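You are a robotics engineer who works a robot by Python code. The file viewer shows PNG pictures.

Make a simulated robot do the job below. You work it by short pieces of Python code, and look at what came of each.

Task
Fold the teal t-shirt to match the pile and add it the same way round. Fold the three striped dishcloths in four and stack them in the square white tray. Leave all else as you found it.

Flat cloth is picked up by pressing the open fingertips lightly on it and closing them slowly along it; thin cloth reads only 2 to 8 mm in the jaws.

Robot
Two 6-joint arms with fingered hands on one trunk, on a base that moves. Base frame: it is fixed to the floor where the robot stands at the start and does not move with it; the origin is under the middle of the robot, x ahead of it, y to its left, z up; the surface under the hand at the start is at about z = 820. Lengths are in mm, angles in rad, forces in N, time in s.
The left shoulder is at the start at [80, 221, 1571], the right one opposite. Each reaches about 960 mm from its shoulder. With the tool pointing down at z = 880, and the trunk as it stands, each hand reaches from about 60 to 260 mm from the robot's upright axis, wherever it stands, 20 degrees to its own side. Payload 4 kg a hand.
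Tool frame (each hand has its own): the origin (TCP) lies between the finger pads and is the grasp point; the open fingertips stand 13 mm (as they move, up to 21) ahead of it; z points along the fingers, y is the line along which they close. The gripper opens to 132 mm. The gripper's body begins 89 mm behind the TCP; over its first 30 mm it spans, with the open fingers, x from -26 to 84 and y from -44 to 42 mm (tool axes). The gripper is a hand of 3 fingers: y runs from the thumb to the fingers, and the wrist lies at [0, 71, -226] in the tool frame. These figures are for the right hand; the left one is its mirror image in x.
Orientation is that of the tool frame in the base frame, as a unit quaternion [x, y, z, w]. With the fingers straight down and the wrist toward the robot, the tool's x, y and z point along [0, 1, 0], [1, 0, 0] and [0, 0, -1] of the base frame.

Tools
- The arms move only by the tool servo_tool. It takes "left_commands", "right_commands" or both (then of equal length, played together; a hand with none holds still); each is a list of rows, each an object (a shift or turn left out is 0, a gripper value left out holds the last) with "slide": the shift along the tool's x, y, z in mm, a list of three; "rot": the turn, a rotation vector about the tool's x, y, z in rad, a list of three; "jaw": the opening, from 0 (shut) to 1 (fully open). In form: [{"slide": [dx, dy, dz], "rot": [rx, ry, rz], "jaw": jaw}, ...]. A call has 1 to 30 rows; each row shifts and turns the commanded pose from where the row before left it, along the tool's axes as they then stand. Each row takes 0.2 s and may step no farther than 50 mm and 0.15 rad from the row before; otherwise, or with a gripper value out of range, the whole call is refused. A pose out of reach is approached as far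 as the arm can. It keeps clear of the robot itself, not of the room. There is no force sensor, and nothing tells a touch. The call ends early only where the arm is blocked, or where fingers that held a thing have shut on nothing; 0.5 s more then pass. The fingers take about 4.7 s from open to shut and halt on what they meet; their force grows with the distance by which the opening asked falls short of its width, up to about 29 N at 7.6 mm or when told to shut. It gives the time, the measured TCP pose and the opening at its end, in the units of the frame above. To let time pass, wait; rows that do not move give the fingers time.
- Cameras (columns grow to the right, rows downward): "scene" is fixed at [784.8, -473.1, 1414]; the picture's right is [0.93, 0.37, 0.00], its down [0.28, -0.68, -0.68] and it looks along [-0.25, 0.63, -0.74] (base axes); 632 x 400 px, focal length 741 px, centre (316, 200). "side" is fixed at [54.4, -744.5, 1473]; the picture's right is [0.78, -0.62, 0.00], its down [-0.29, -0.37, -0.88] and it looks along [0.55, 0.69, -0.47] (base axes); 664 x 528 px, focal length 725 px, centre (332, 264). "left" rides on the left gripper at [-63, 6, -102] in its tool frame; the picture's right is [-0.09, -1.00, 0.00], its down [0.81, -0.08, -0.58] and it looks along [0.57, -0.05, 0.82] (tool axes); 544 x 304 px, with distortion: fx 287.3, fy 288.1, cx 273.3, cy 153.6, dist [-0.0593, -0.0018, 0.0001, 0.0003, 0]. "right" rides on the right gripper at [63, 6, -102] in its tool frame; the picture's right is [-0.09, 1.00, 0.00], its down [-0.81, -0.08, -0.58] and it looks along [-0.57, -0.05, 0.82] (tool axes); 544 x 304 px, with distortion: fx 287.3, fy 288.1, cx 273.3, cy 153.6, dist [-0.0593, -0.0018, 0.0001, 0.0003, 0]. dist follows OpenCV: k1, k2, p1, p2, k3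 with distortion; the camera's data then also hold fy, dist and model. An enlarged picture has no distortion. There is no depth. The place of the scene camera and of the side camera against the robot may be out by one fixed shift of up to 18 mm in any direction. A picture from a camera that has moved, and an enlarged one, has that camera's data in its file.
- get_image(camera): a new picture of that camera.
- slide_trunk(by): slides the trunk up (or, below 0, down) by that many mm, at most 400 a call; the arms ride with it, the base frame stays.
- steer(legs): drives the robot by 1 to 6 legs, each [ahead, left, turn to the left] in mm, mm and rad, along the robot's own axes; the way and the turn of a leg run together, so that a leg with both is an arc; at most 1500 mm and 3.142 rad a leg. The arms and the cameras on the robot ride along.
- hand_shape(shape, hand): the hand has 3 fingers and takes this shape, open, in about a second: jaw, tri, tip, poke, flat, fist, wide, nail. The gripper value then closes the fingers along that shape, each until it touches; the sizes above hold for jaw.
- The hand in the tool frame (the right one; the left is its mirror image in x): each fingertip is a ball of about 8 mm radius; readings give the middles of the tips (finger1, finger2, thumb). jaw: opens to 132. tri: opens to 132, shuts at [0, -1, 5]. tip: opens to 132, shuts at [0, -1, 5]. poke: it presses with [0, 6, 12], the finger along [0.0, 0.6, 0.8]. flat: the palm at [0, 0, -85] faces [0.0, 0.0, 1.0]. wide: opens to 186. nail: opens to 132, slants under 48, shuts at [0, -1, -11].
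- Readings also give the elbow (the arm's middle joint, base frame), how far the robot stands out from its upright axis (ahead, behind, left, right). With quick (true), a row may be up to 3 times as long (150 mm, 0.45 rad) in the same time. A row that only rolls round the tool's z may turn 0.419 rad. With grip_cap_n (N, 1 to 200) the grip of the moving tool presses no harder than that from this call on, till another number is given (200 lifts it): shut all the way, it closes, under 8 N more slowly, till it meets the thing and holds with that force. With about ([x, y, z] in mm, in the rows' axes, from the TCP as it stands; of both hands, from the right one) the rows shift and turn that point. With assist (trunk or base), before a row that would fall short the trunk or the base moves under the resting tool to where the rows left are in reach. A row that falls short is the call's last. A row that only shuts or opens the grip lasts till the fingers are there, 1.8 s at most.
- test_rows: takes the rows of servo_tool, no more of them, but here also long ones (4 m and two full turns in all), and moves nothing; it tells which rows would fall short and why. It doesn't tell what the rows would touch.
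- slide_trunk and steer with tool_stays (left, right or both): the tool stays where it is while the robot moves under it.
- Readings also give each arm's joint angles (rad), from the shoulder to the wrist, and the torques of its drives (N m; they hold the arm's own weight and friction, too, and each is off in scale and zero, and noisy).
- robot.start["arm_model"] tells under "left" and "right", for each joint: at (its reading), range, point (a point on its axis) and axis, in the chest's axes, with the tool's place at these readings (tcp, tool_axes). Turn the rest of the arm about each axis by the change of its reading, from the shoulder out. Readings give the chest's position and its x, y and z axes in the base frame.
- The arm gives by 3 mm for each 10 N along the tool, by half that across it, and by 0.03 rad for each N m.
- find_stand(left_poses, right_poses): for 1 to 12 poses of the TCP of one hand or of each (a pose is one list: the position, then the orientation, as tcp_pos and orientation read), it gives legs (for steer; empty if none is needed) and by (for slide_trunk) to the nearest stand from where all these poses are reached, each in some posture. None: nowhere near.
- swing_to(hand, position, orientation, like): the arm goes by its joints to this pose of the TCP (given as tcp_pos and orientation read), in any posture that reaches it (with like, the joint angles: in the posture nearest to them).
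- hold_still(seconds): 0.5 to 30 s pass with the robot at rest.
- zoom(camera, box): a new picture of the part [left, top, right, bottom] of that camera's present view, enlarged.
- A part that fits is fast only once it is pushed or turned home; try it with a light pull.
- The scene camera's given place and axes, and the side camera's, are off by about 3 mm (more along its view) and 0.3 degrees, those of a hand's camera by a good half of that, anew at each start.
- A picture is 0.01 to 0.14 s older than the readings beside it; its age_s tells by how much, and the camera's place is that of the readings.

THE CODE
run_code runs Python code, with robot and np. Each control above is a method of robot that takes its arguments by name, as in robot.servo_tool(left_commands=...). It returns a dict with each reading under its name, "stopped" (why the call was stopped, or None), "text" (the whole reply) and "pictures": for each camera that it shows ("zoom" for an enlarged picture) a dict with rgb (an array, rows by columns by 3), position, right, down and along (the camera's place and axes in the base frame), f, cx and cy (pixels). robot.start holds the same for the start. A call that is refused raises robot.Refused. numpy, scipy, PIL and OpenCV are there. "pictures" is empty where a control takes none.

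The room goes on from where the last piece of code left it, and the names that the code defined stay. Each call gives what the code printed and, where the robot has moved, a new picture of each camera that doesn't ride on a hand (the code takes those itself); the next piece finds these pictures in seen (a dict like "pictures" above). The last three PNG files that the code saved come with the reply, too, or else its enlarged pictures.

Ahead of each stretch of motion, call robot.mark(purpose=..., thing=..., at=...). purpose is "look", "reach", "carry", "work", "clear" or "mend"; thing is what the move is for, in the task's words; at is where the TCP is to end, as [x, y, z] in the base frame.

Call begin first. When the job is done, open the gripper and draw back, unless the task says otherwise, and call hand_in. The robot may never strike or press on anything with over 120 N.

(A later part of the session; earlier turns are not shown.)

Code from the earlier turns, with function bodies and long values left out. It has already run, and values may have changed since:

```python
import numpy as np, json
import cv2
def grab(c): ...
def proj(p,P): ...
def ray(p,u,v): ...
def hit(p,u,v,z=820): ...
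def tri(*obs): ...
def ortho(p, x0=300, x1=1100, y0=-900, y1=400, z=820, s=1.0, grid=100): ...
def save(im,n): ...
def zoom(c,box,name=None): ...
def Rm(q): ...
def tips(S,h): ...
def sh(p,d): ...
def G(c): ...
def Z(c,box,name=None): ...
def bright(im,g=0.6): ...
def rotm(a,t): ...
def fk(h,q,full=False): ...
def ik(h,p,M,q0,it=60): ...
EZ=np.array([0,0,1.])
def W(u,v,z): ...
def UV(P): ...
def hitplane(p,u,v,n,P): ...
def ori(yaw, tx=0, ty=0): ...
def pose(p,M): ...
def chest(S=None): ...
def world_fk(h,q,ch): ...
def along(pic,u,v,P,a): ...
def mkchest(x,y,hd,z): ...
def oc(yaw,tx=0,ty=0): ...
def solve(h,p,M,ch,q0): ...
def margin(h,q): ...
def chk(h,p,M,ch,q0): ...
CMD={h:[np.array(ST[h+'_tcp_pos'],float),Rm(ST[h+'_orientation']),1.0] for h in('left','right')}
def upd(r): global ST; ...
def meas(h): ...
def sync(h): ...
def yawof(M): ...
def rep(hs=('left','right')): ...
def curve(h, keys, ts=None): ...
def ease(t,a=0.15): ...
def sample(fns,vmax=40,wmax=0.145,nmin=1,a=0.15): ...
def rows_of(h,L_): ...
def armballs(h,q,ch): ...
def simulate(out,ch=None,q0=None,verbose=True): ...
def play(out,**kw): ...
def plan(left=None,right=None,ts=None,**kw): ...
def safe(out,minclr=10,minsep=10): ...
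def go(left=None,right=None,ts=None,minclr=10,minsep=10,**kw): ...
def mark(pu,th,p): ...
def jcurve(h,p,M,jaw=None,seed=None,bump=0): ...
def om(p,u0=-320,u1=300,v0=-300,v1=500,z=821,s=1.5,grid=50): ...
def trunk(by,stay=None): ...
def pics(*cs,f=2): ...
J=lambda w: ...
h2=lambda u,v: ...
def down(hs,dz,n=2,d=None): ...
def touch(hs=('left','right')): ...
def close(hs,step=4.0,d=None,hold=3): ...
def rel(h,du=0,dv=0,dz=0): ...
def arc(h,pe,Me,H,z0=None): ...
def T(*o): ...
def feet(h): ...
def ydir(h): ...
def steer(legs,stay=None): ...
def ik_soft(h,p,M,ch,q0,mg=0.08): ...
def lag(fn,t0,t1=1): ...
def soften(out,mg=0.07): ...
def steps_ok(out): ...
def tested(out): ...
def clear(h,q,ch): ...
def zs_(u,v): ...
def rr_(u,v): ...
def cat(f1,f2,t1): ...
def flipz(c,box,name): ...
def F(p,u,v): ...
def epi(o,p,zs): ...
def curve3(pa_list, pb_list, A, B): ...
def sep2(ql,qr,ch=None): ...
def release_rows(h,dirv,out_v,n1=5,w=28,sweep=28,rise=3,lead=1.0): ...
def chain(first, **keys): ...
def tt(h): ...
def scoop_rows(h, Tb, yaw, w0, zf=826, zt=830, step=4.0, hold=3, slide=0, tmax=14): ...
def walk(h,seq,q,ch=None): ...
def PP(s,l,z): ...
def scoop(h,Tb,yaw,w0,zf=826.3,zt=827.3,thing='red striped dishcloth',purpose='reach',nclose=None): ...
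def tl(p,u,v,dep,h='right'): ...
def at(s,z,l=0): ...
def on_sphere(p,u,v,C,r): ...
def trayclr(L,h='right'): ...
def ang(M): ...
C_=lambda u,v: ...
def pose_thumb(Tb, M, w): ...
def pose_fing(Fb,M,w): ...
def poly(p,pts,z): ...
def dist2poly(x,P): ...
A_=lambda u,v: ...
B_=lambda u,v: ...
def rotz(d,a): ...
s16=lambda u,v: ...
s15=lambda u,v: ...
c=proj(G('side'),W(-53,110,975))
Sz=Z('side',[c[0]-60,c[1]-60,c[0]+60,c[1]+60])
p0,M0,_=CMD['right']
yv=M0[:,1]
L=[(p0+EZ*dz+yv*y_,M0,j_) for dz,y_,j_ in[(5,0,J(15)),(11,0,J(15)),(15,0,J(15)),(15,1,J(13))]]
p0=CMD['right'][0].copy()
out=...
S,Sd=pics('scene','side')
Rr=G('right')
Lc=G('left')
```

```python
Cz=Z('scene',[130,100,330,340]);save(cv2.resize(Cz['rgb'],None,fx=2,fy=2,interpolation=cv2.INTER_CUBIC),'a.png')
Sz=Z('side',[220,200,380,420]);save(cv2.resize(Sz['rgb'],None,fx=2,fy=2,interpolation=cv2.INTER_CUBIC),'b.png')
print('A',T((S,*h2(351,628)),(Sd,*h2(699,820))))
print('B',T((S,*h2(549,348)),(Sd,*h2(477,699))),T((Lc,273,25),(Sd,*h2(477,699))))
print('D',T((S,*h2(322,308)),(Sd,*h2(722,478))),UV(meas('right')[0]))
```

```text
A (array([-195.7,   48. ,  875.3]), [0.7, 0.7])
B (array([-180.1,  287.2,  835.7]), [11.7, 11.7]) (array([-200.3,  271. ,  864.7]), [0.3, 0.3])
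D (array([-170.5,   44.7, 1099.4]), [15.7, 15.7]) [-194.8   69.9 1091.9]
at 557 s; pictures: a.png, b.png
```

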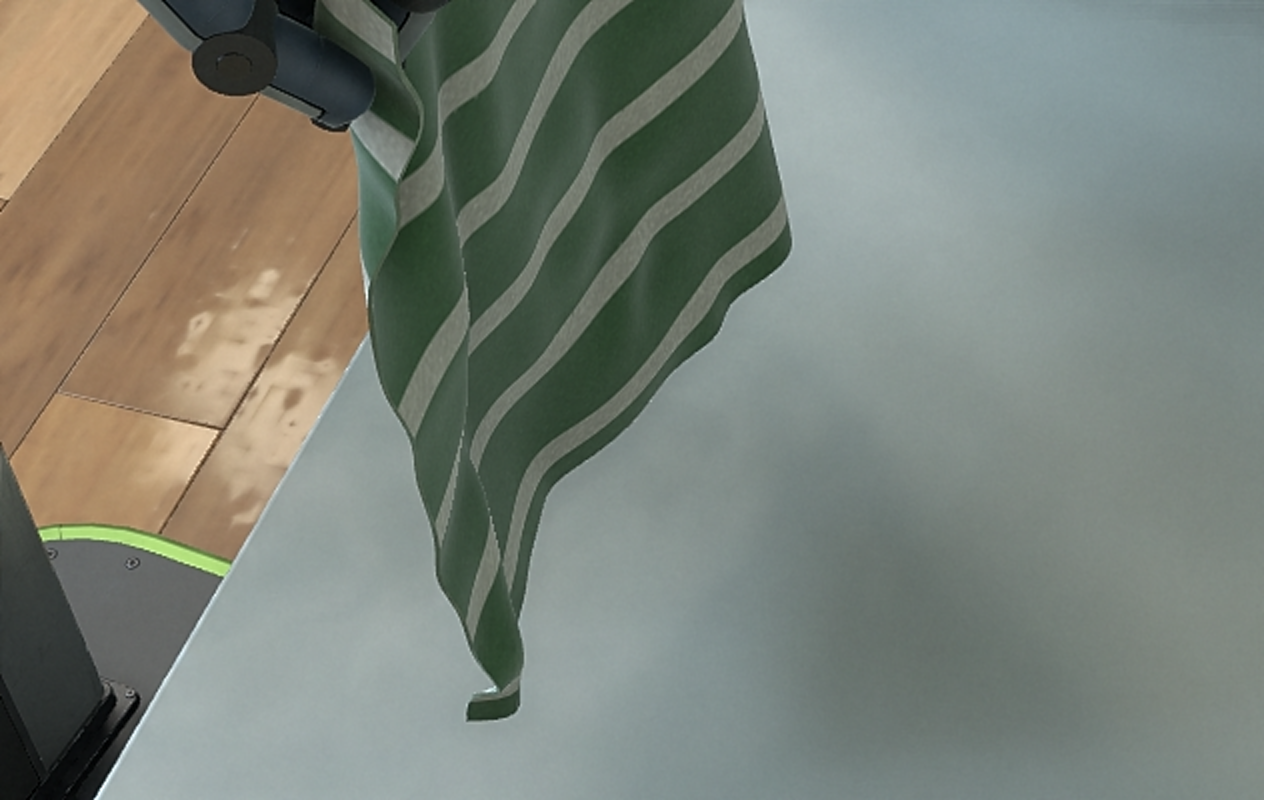

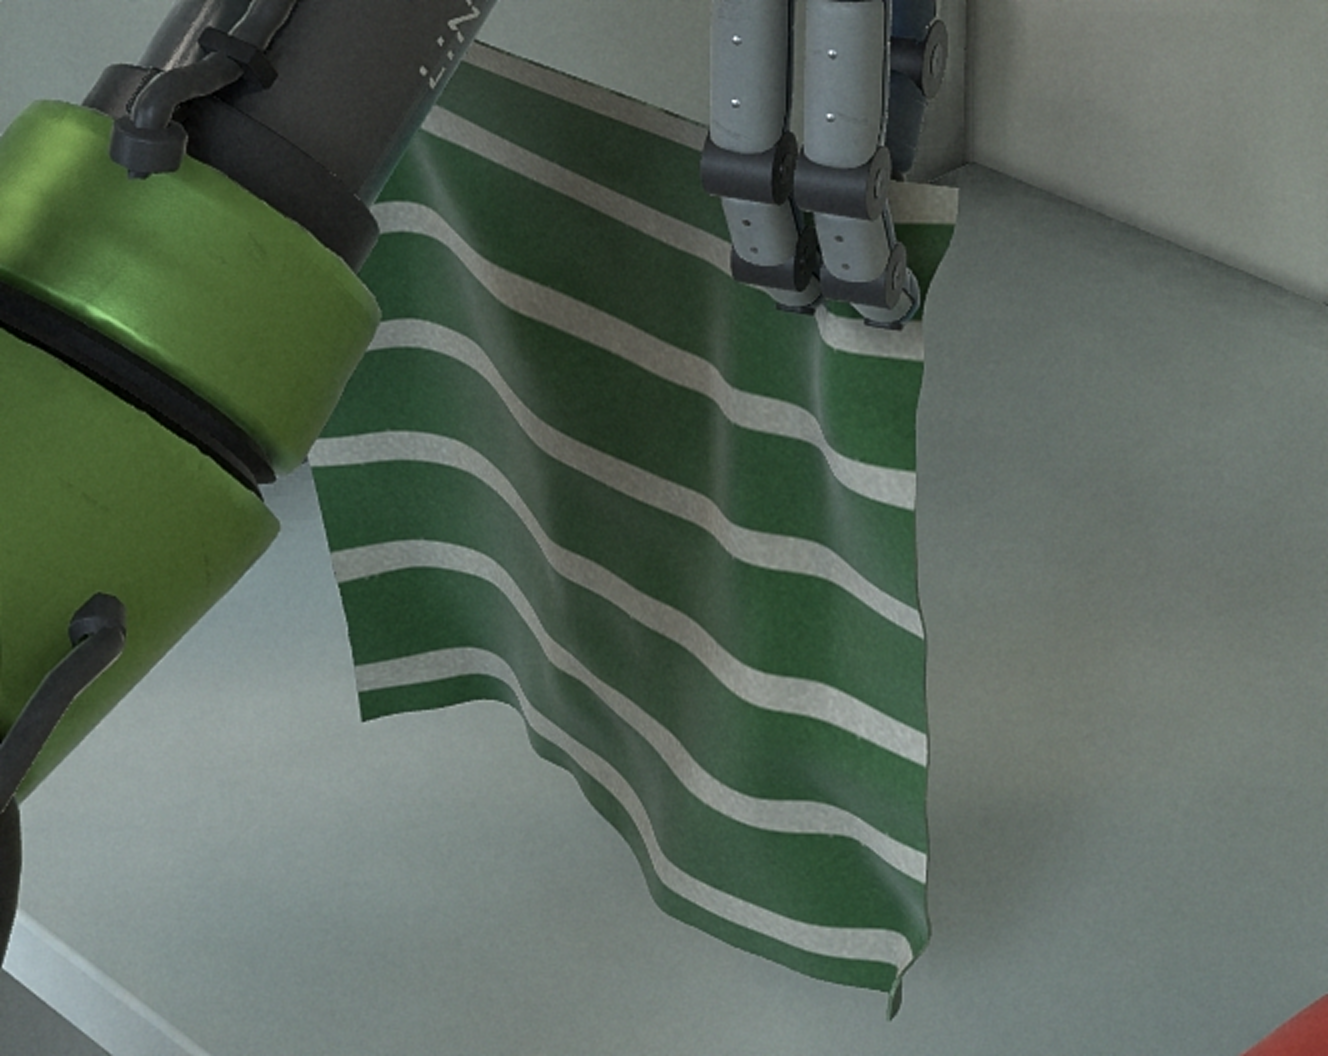

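```python
mark('work','green striped dishcloth',W(-48,68,901))
out=plan(left=[(W(-214,273,1061),oc(-176,0,0),0),(W(-160,273,1009),oc(-177,-3,0),0),(W(-46,274,916),oc(-178,-6,0),0)],
         right=[(W(-211,68,1046),oc(-156,0,0),0),(W(-160,68,994),oc(-159,-3,0),0),(W(-48,68,901),oc(-163,-6,0),0)],ts=[0.2,0.48,1],vmax=20)
if safe(out,minclr=15,minsep=15): play(out)
rep()
S,Sd=pics('scene','side')
save(om(S,-280,20,0,340,z=822,s=3,grid=20),'c.png')
```

```text
rows 19 [ikerr,jmargin,clear,dq] {'left': [0, 0.17, (42, 'elbow/left'), 0.07], 'right': [0, 0.09, (158, 'cam/top'), 0.08]} sep 108 {'left': [-0.32, 0.1, 0.0, 1.6, -0.28, -1.18, -2.62], 'right': [-0.21, 0.14, 0.0, 1.51, 0.13, -1.07, 2.91]}
left uvz [-47.7 272.9 916.3] err [-1.6 -1.3  0.3] ang 0.005 w 0.0 tipz [911.8 911.1 912.4] q [-0.328, 0.082, 0.0, 1.628, -0.279, -1.183, -2.621] clr (45, 'elbow/left')
right uvz [-47.5  68.8 902. ] err [0.4 0.9 1. ] ang 0.006 w 0.0 tipz [896.4 896.6 897.7] q [-0.222, 0.126, 0.0, 1.534, 0.124, -1.075, 2.913] clr (162, 'cam/top')
t 561.5 chest [122.9, -30.0, 1509.8]
at 561 s; pictures: scene, side, a.png, b.png, c.png
```

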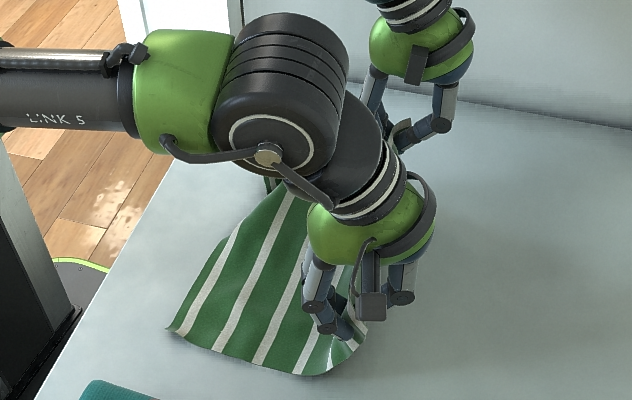

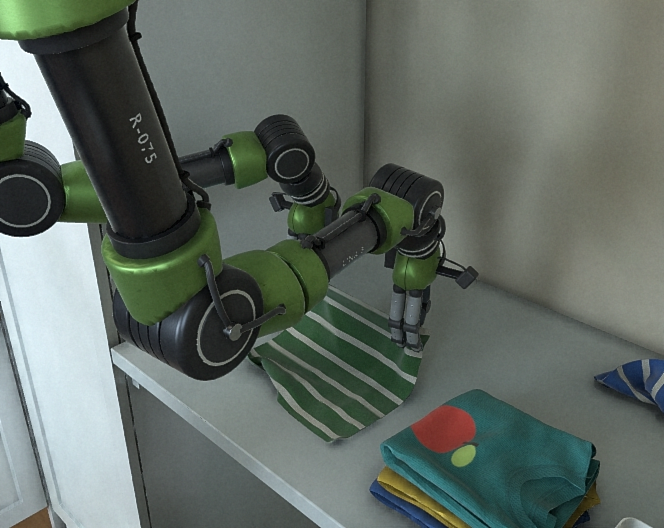

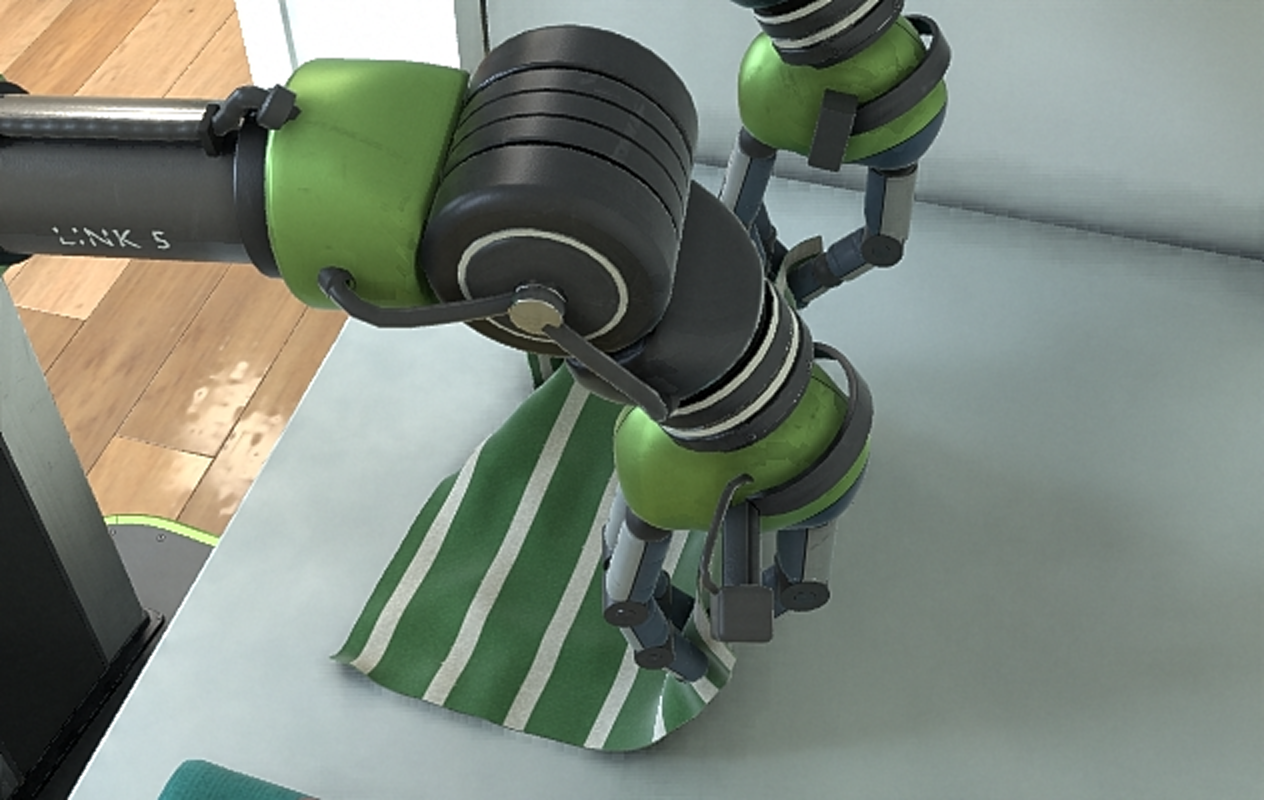

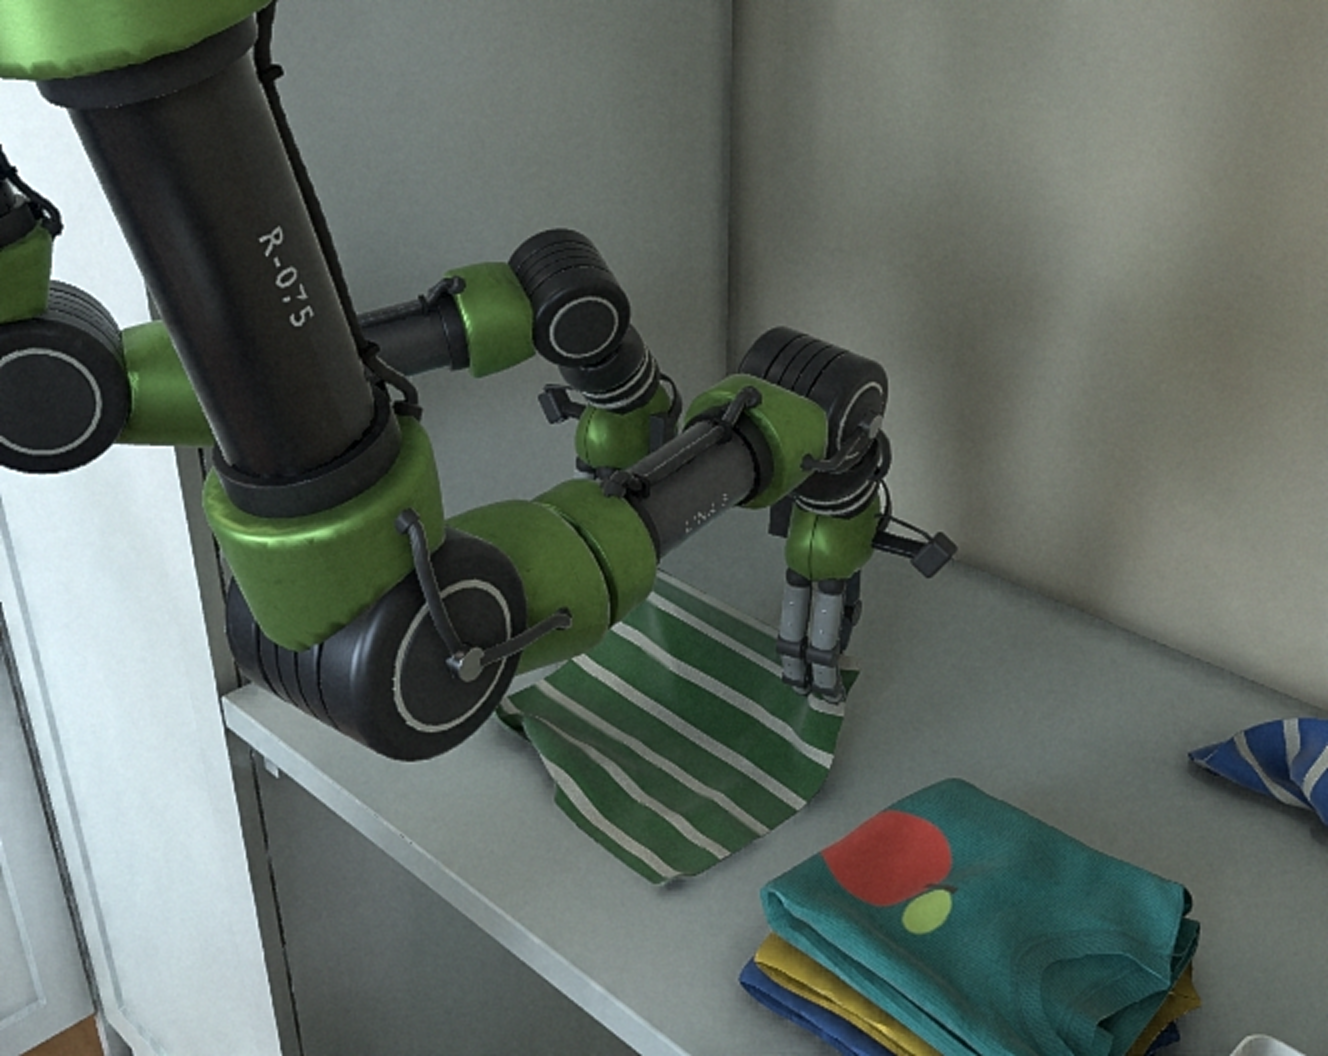

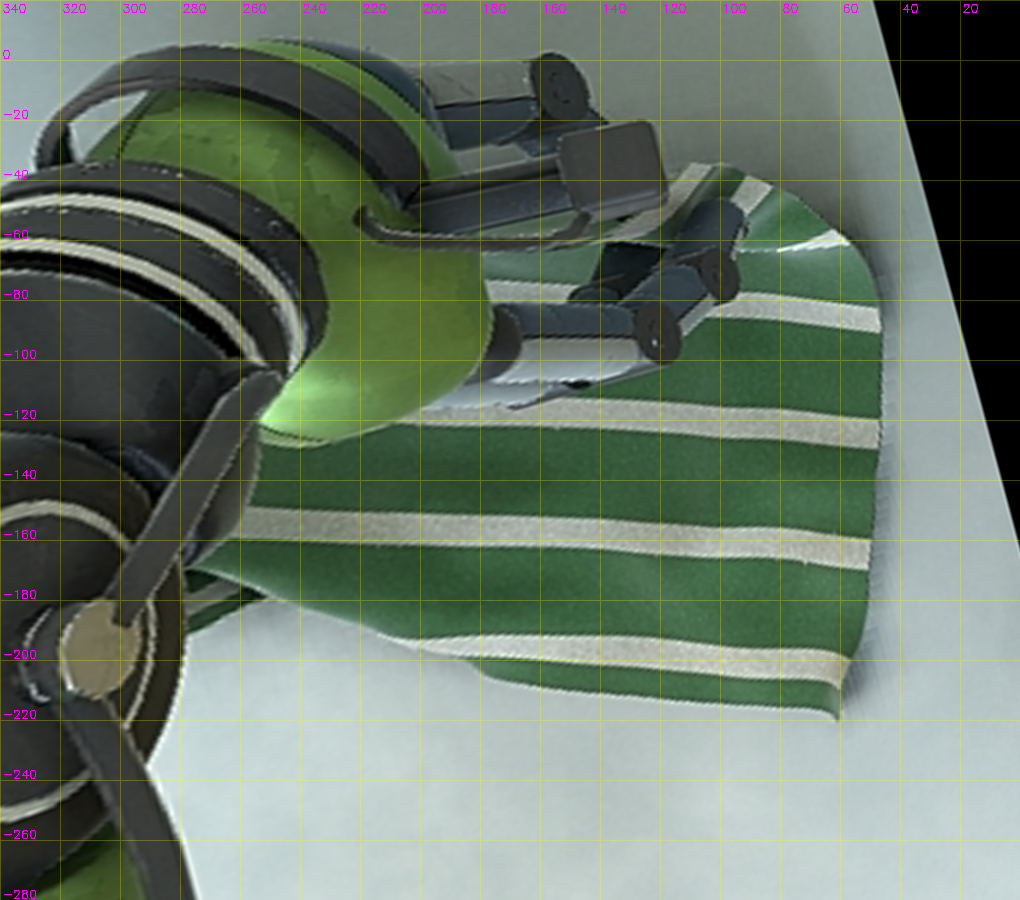

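```python
Cz=Z('scene',[200,150,320,260]);save(cv2.resize(Cz['rgb'],None,fx=1.5,fy=1.5,interpolation=cv2.INTER_CUBIC),'a.png')
Sz=Z('side',[235,320,325,420]);save(cv2.resize(Sz['rgb'],None,fx=1.5,fy=1.5,interpolation=cv2.INTER_CUBIC),'b.png')
Lc=G('left');save(cv2.resize(Lc['rgb'],None,fx=2,fy=2,interpolation=cv2.INTER_CUBIC),'c.png')
```

```text
at 561 s; pictures: a.png, b.png, c.png
```

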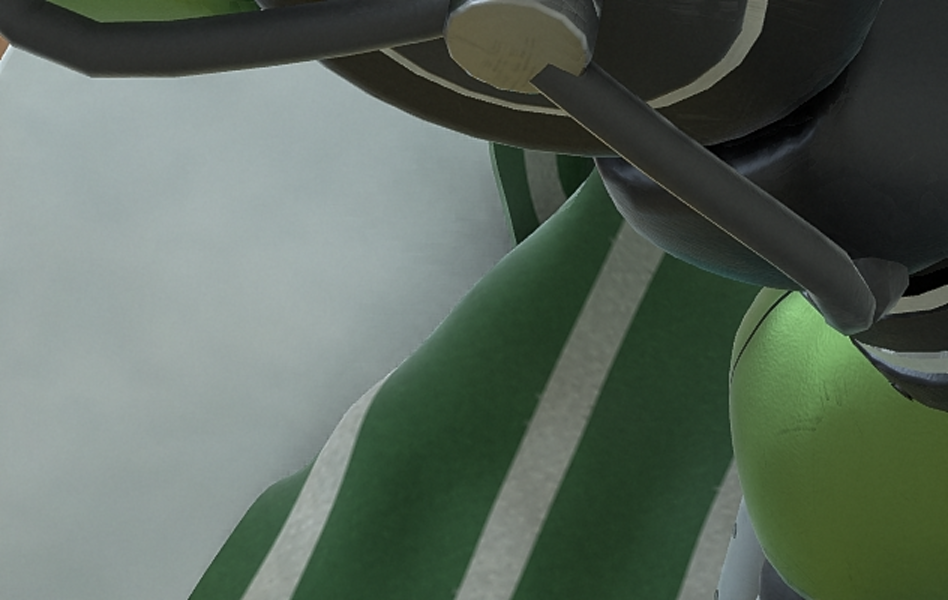

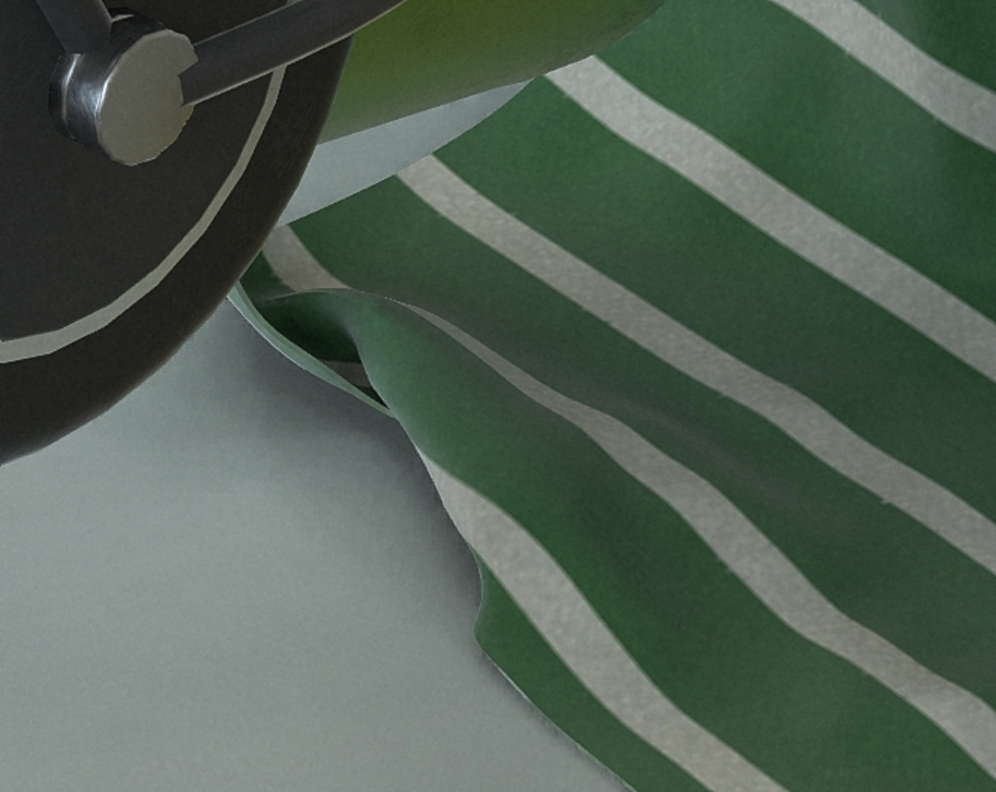

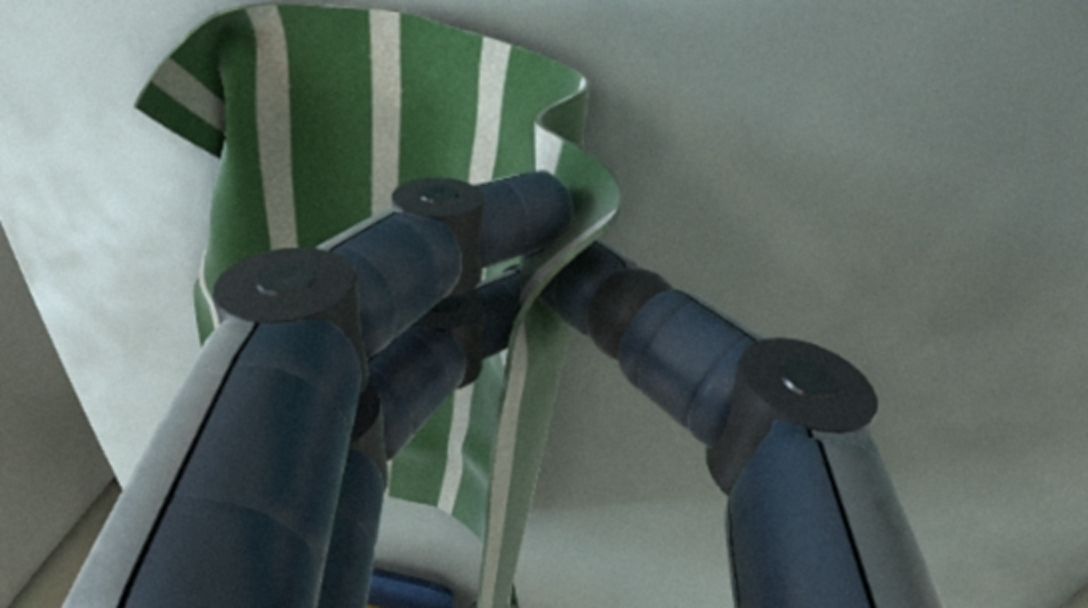

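```python
mark('work','green striped dishcloth',W(42,68,898))
out=plan(left=[(W(46,274,913),oc(-178,-6,0),0)],right=[(W(42,68,898),oc(-163,-6,0),0)],vmax=20)
if safe(out,minclr=15,minsep=15): play(out)
rep()
S,Sd,Lc=pics('scene','side','left')
```

```text
rows 6 [ikerr,jmargin,clear,dq] {'left': [0, 0.32, (0, 'elbow/left'), 0.07], 'right': [0, 0.1, (155, 'cam/top'), 0.08]} sep 108 {'left': [-0.25, 0.33, 0.0, 1.28, -0.25, -1.07, -2.68], 'right': [-0.2, 0.4, 0.0, 1.13, 0.15, -0.96, 2.87]}
left uvz [-47.7 272.9 916.3] err [-1.6 -1.3  0.3] ang 0.005 w 0.0 tipz [911.8 911.1 912.4] q [-0.328, 0.082, 0.0, 1.628, -0.279, -1.183, -2.621] clr (45, 'elbow/left')
right uvz [-47.5  68.8 902. ] err [0.4 0.9 1. ] ang 0.006 w 0.0 tipz [896.4 896.6 897.7] q [-0.222, 0.126, 0.0, 1.534, 0.124, -1.075, 2.913] clr (162, 'cam/top')
t 561.5 chest [122.9, -30.0, 1509.8]
at 561 s; pictures: a.png, b.png, c.png
```

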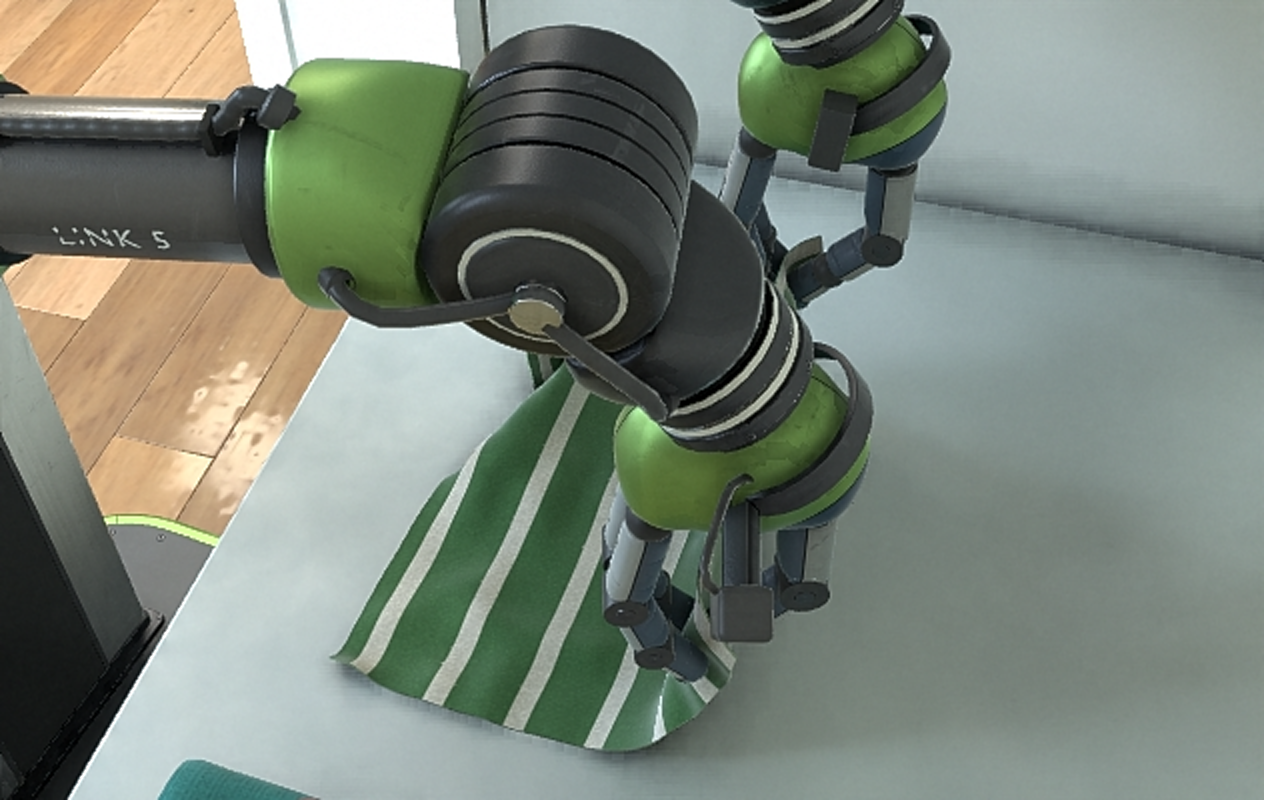

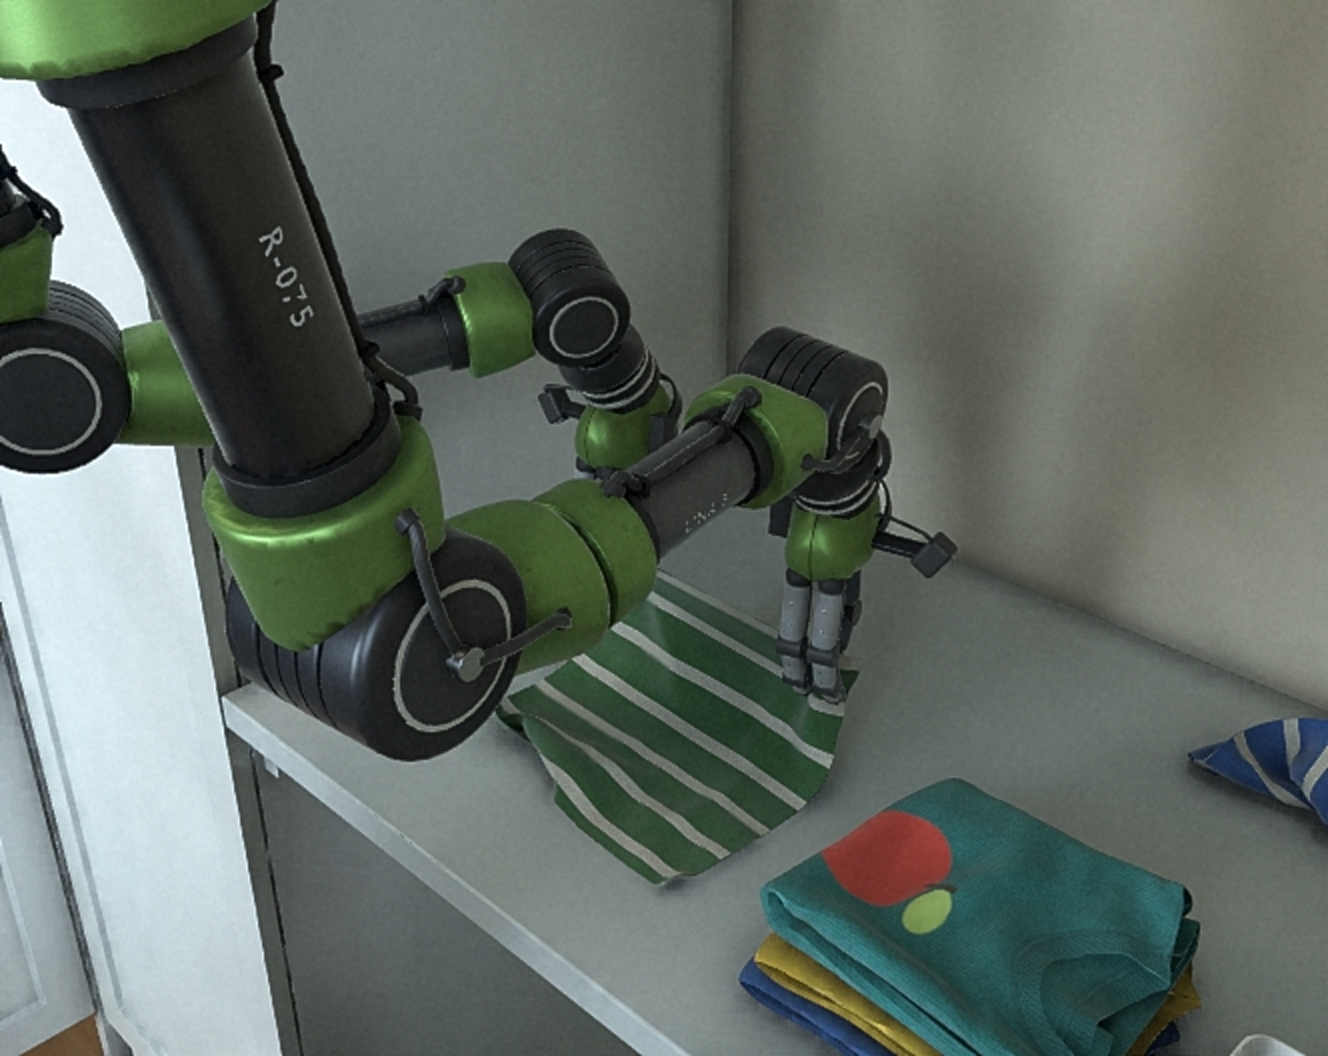

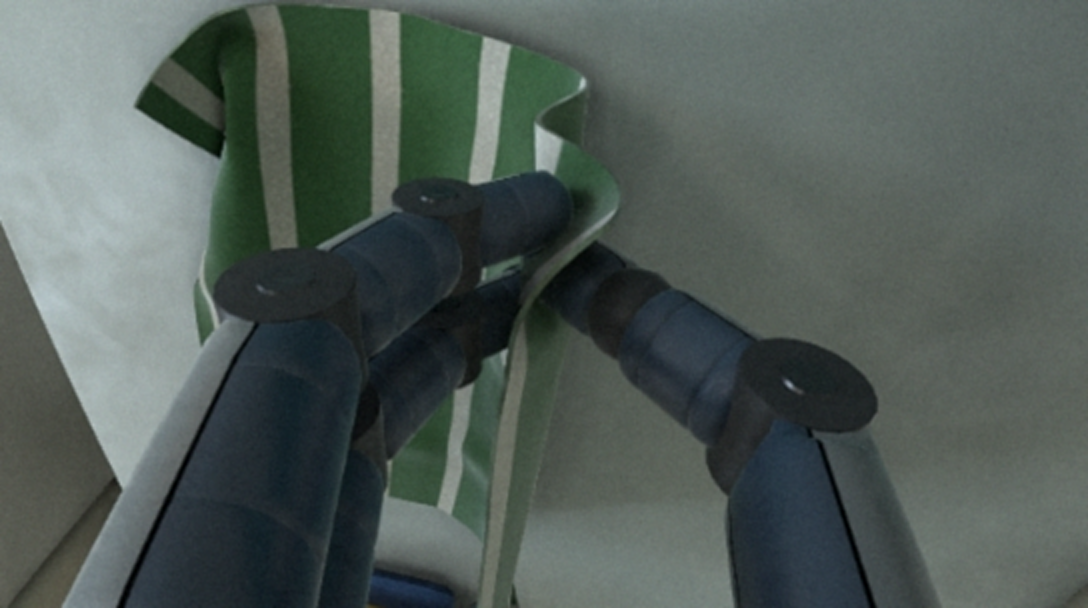

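```python
out=plan(left=[(W(44,262,913),oc(-172,-6,-12),0)],right=[(W(40,56,898),oc(-163,-6,0),0)],vmax=20)
if safe(out,minclr=15,minsep=15): play(out)
rep()
S,Sd,Lc=pics('scene','side','left')
```

```text
rows 6 [ikerr,jmargin,clear,dq] {'left': [0, 0.39, (14, 'elbow/left'), 0.11], 'right': [0, 0.1, (155, 'cam/top'), 0.08]} sep 57 {'left': [-0.35, 0.43, 0.0, 1.12, -0.51, -1.18, -2.5], 'right': [-0.18, 0.39, 0.0, 1.15, 0.16, -0.97, 2.85]}
left uvz [-47.7 272.9 916.3] err [-1.6 -1.3  0.3] ang 0.005 w 0.0 tipz [911.8 911.1 912.4] q [-0.328, 0.082, 0.0, 1.628, -0.279, -1.183, -2.621] clr (45, 'elbow/left')
right uvz [-47.5  68.8 902. ] err [0.4 0.9 1. ] ang 0.006 w 0.0 tipz [896.4 896.6 897.7] q [-0.222, 0.126, 0.0, 1.534, 0.124, -1.075, 2.913] clr (162, 'cam/top')
t 561.5 chest [122.9, -30.0, 1509.8]
at 561 s; pictures: a.png, b.png, c.png
```

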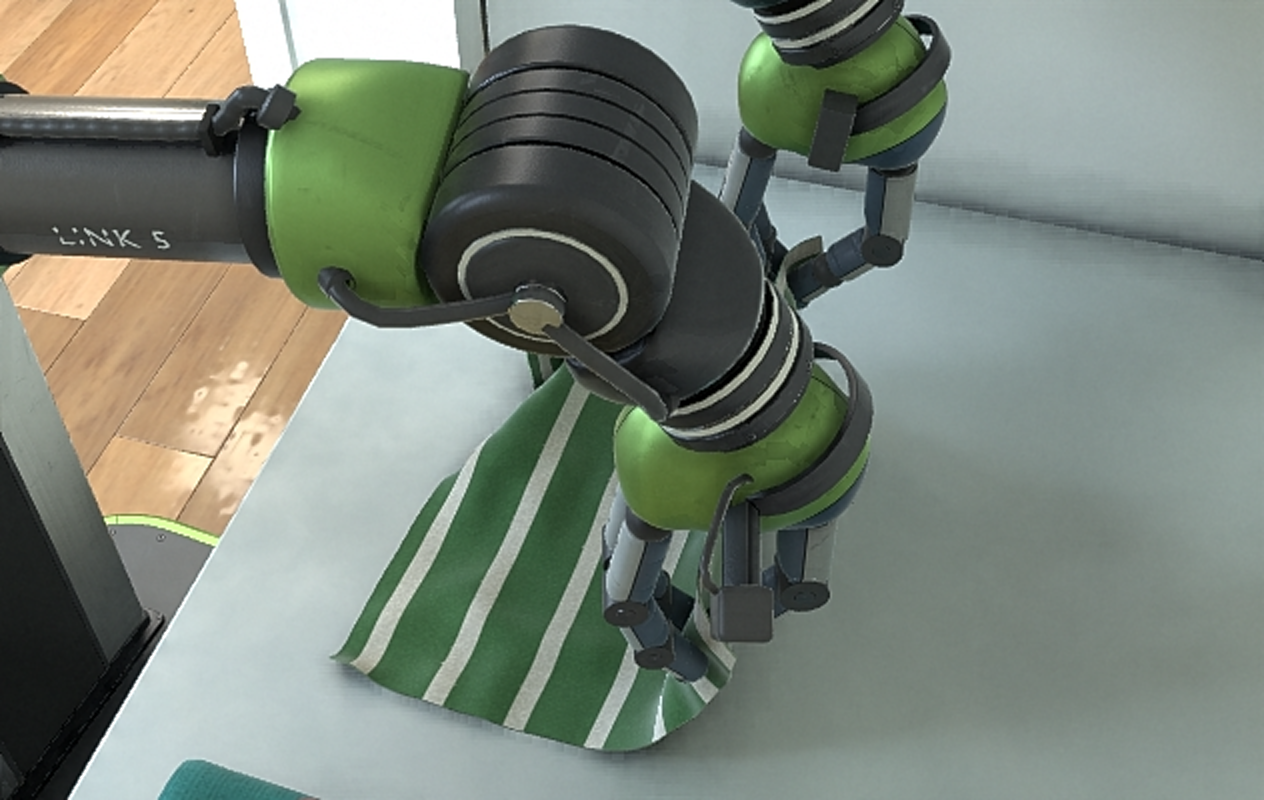

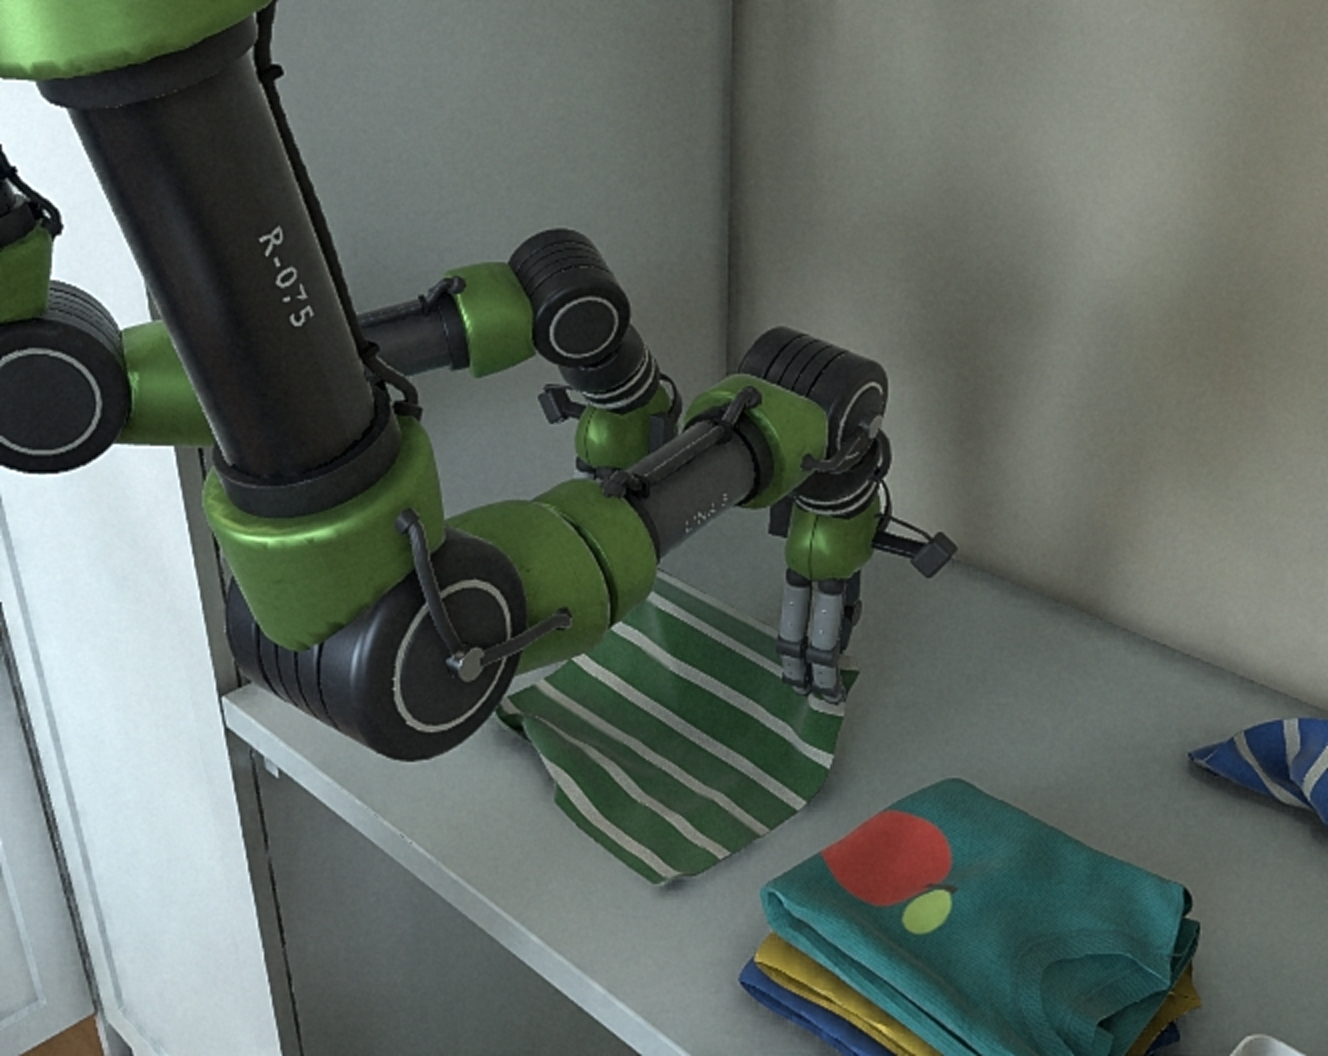

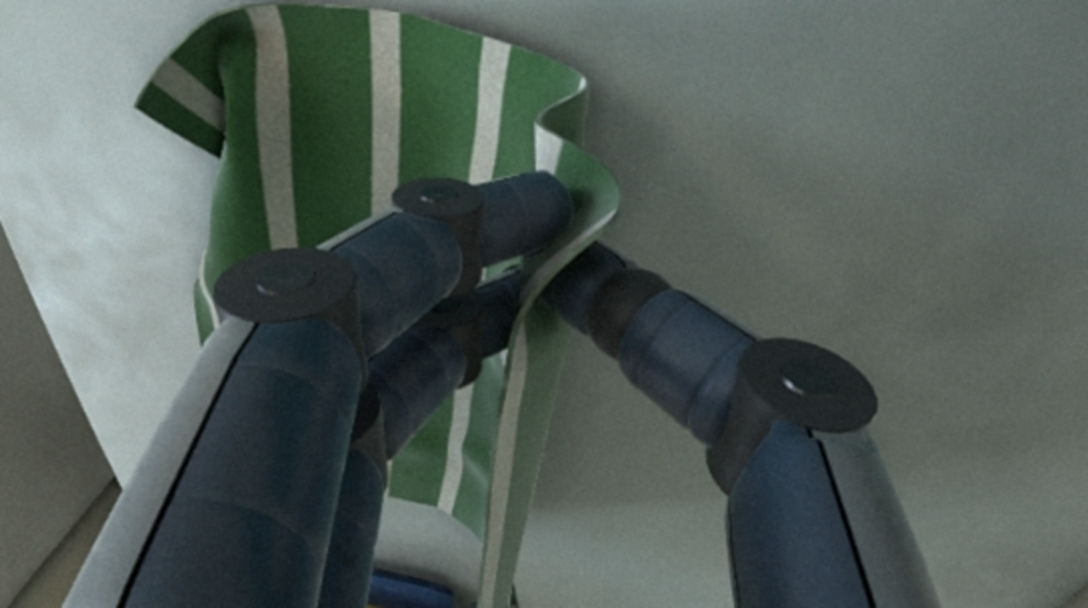

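```python
out=plan(left=[(W(44,264,920),oc(-172,5,-8),0)],right=[(W(40,58,905),oc(-163,5,0),0)],vmax=20)
if safe(out,minclr=15,minsep=15):
    play(out);rep()
    S,Sd,Lc=pics('scene','side','left')
```

```text
rows 6 [ikerr,jmargin,clear,dq] {'left': [0, 0.4, (18, 'elbow/left'), 0.07], 'right': [0, 0.1, (159, 'cam/top'), 0.05]} sep 79 {'left': [-0.38, 0.29, 0.0, 1.31, -0.61, -1.07, -2.4], 'right': [-0.16, 0.26, 0.0, 1.32, 0.25, -0.83, 2.79]}
left uvz [ 42.7 261.6 920.8] err [-1.  -2.5  0.8] ang 0.007 w 0.0 tipz [917.3 913.2 916.3] q [-0.379, 0.278, 0.0, 1.344, -0.604, -1.08, -2.409] clr (19, 'elbow/left')
right uvz [ 40.5  58.7 905.9] err [0.4 0.8 0.9] ang 0.004 w 0.0 tipz [899.7 900.1 902. ] q [-0.162, 0.253, 0.0, 1.34, 0.244, -0.84, 2.791] clr (164, 'cam/top')
t 563.3 chest [123.5, -30.3, 1509.8]
at 563 s; pictures: scene, side, a.png, b.png, c.png
```

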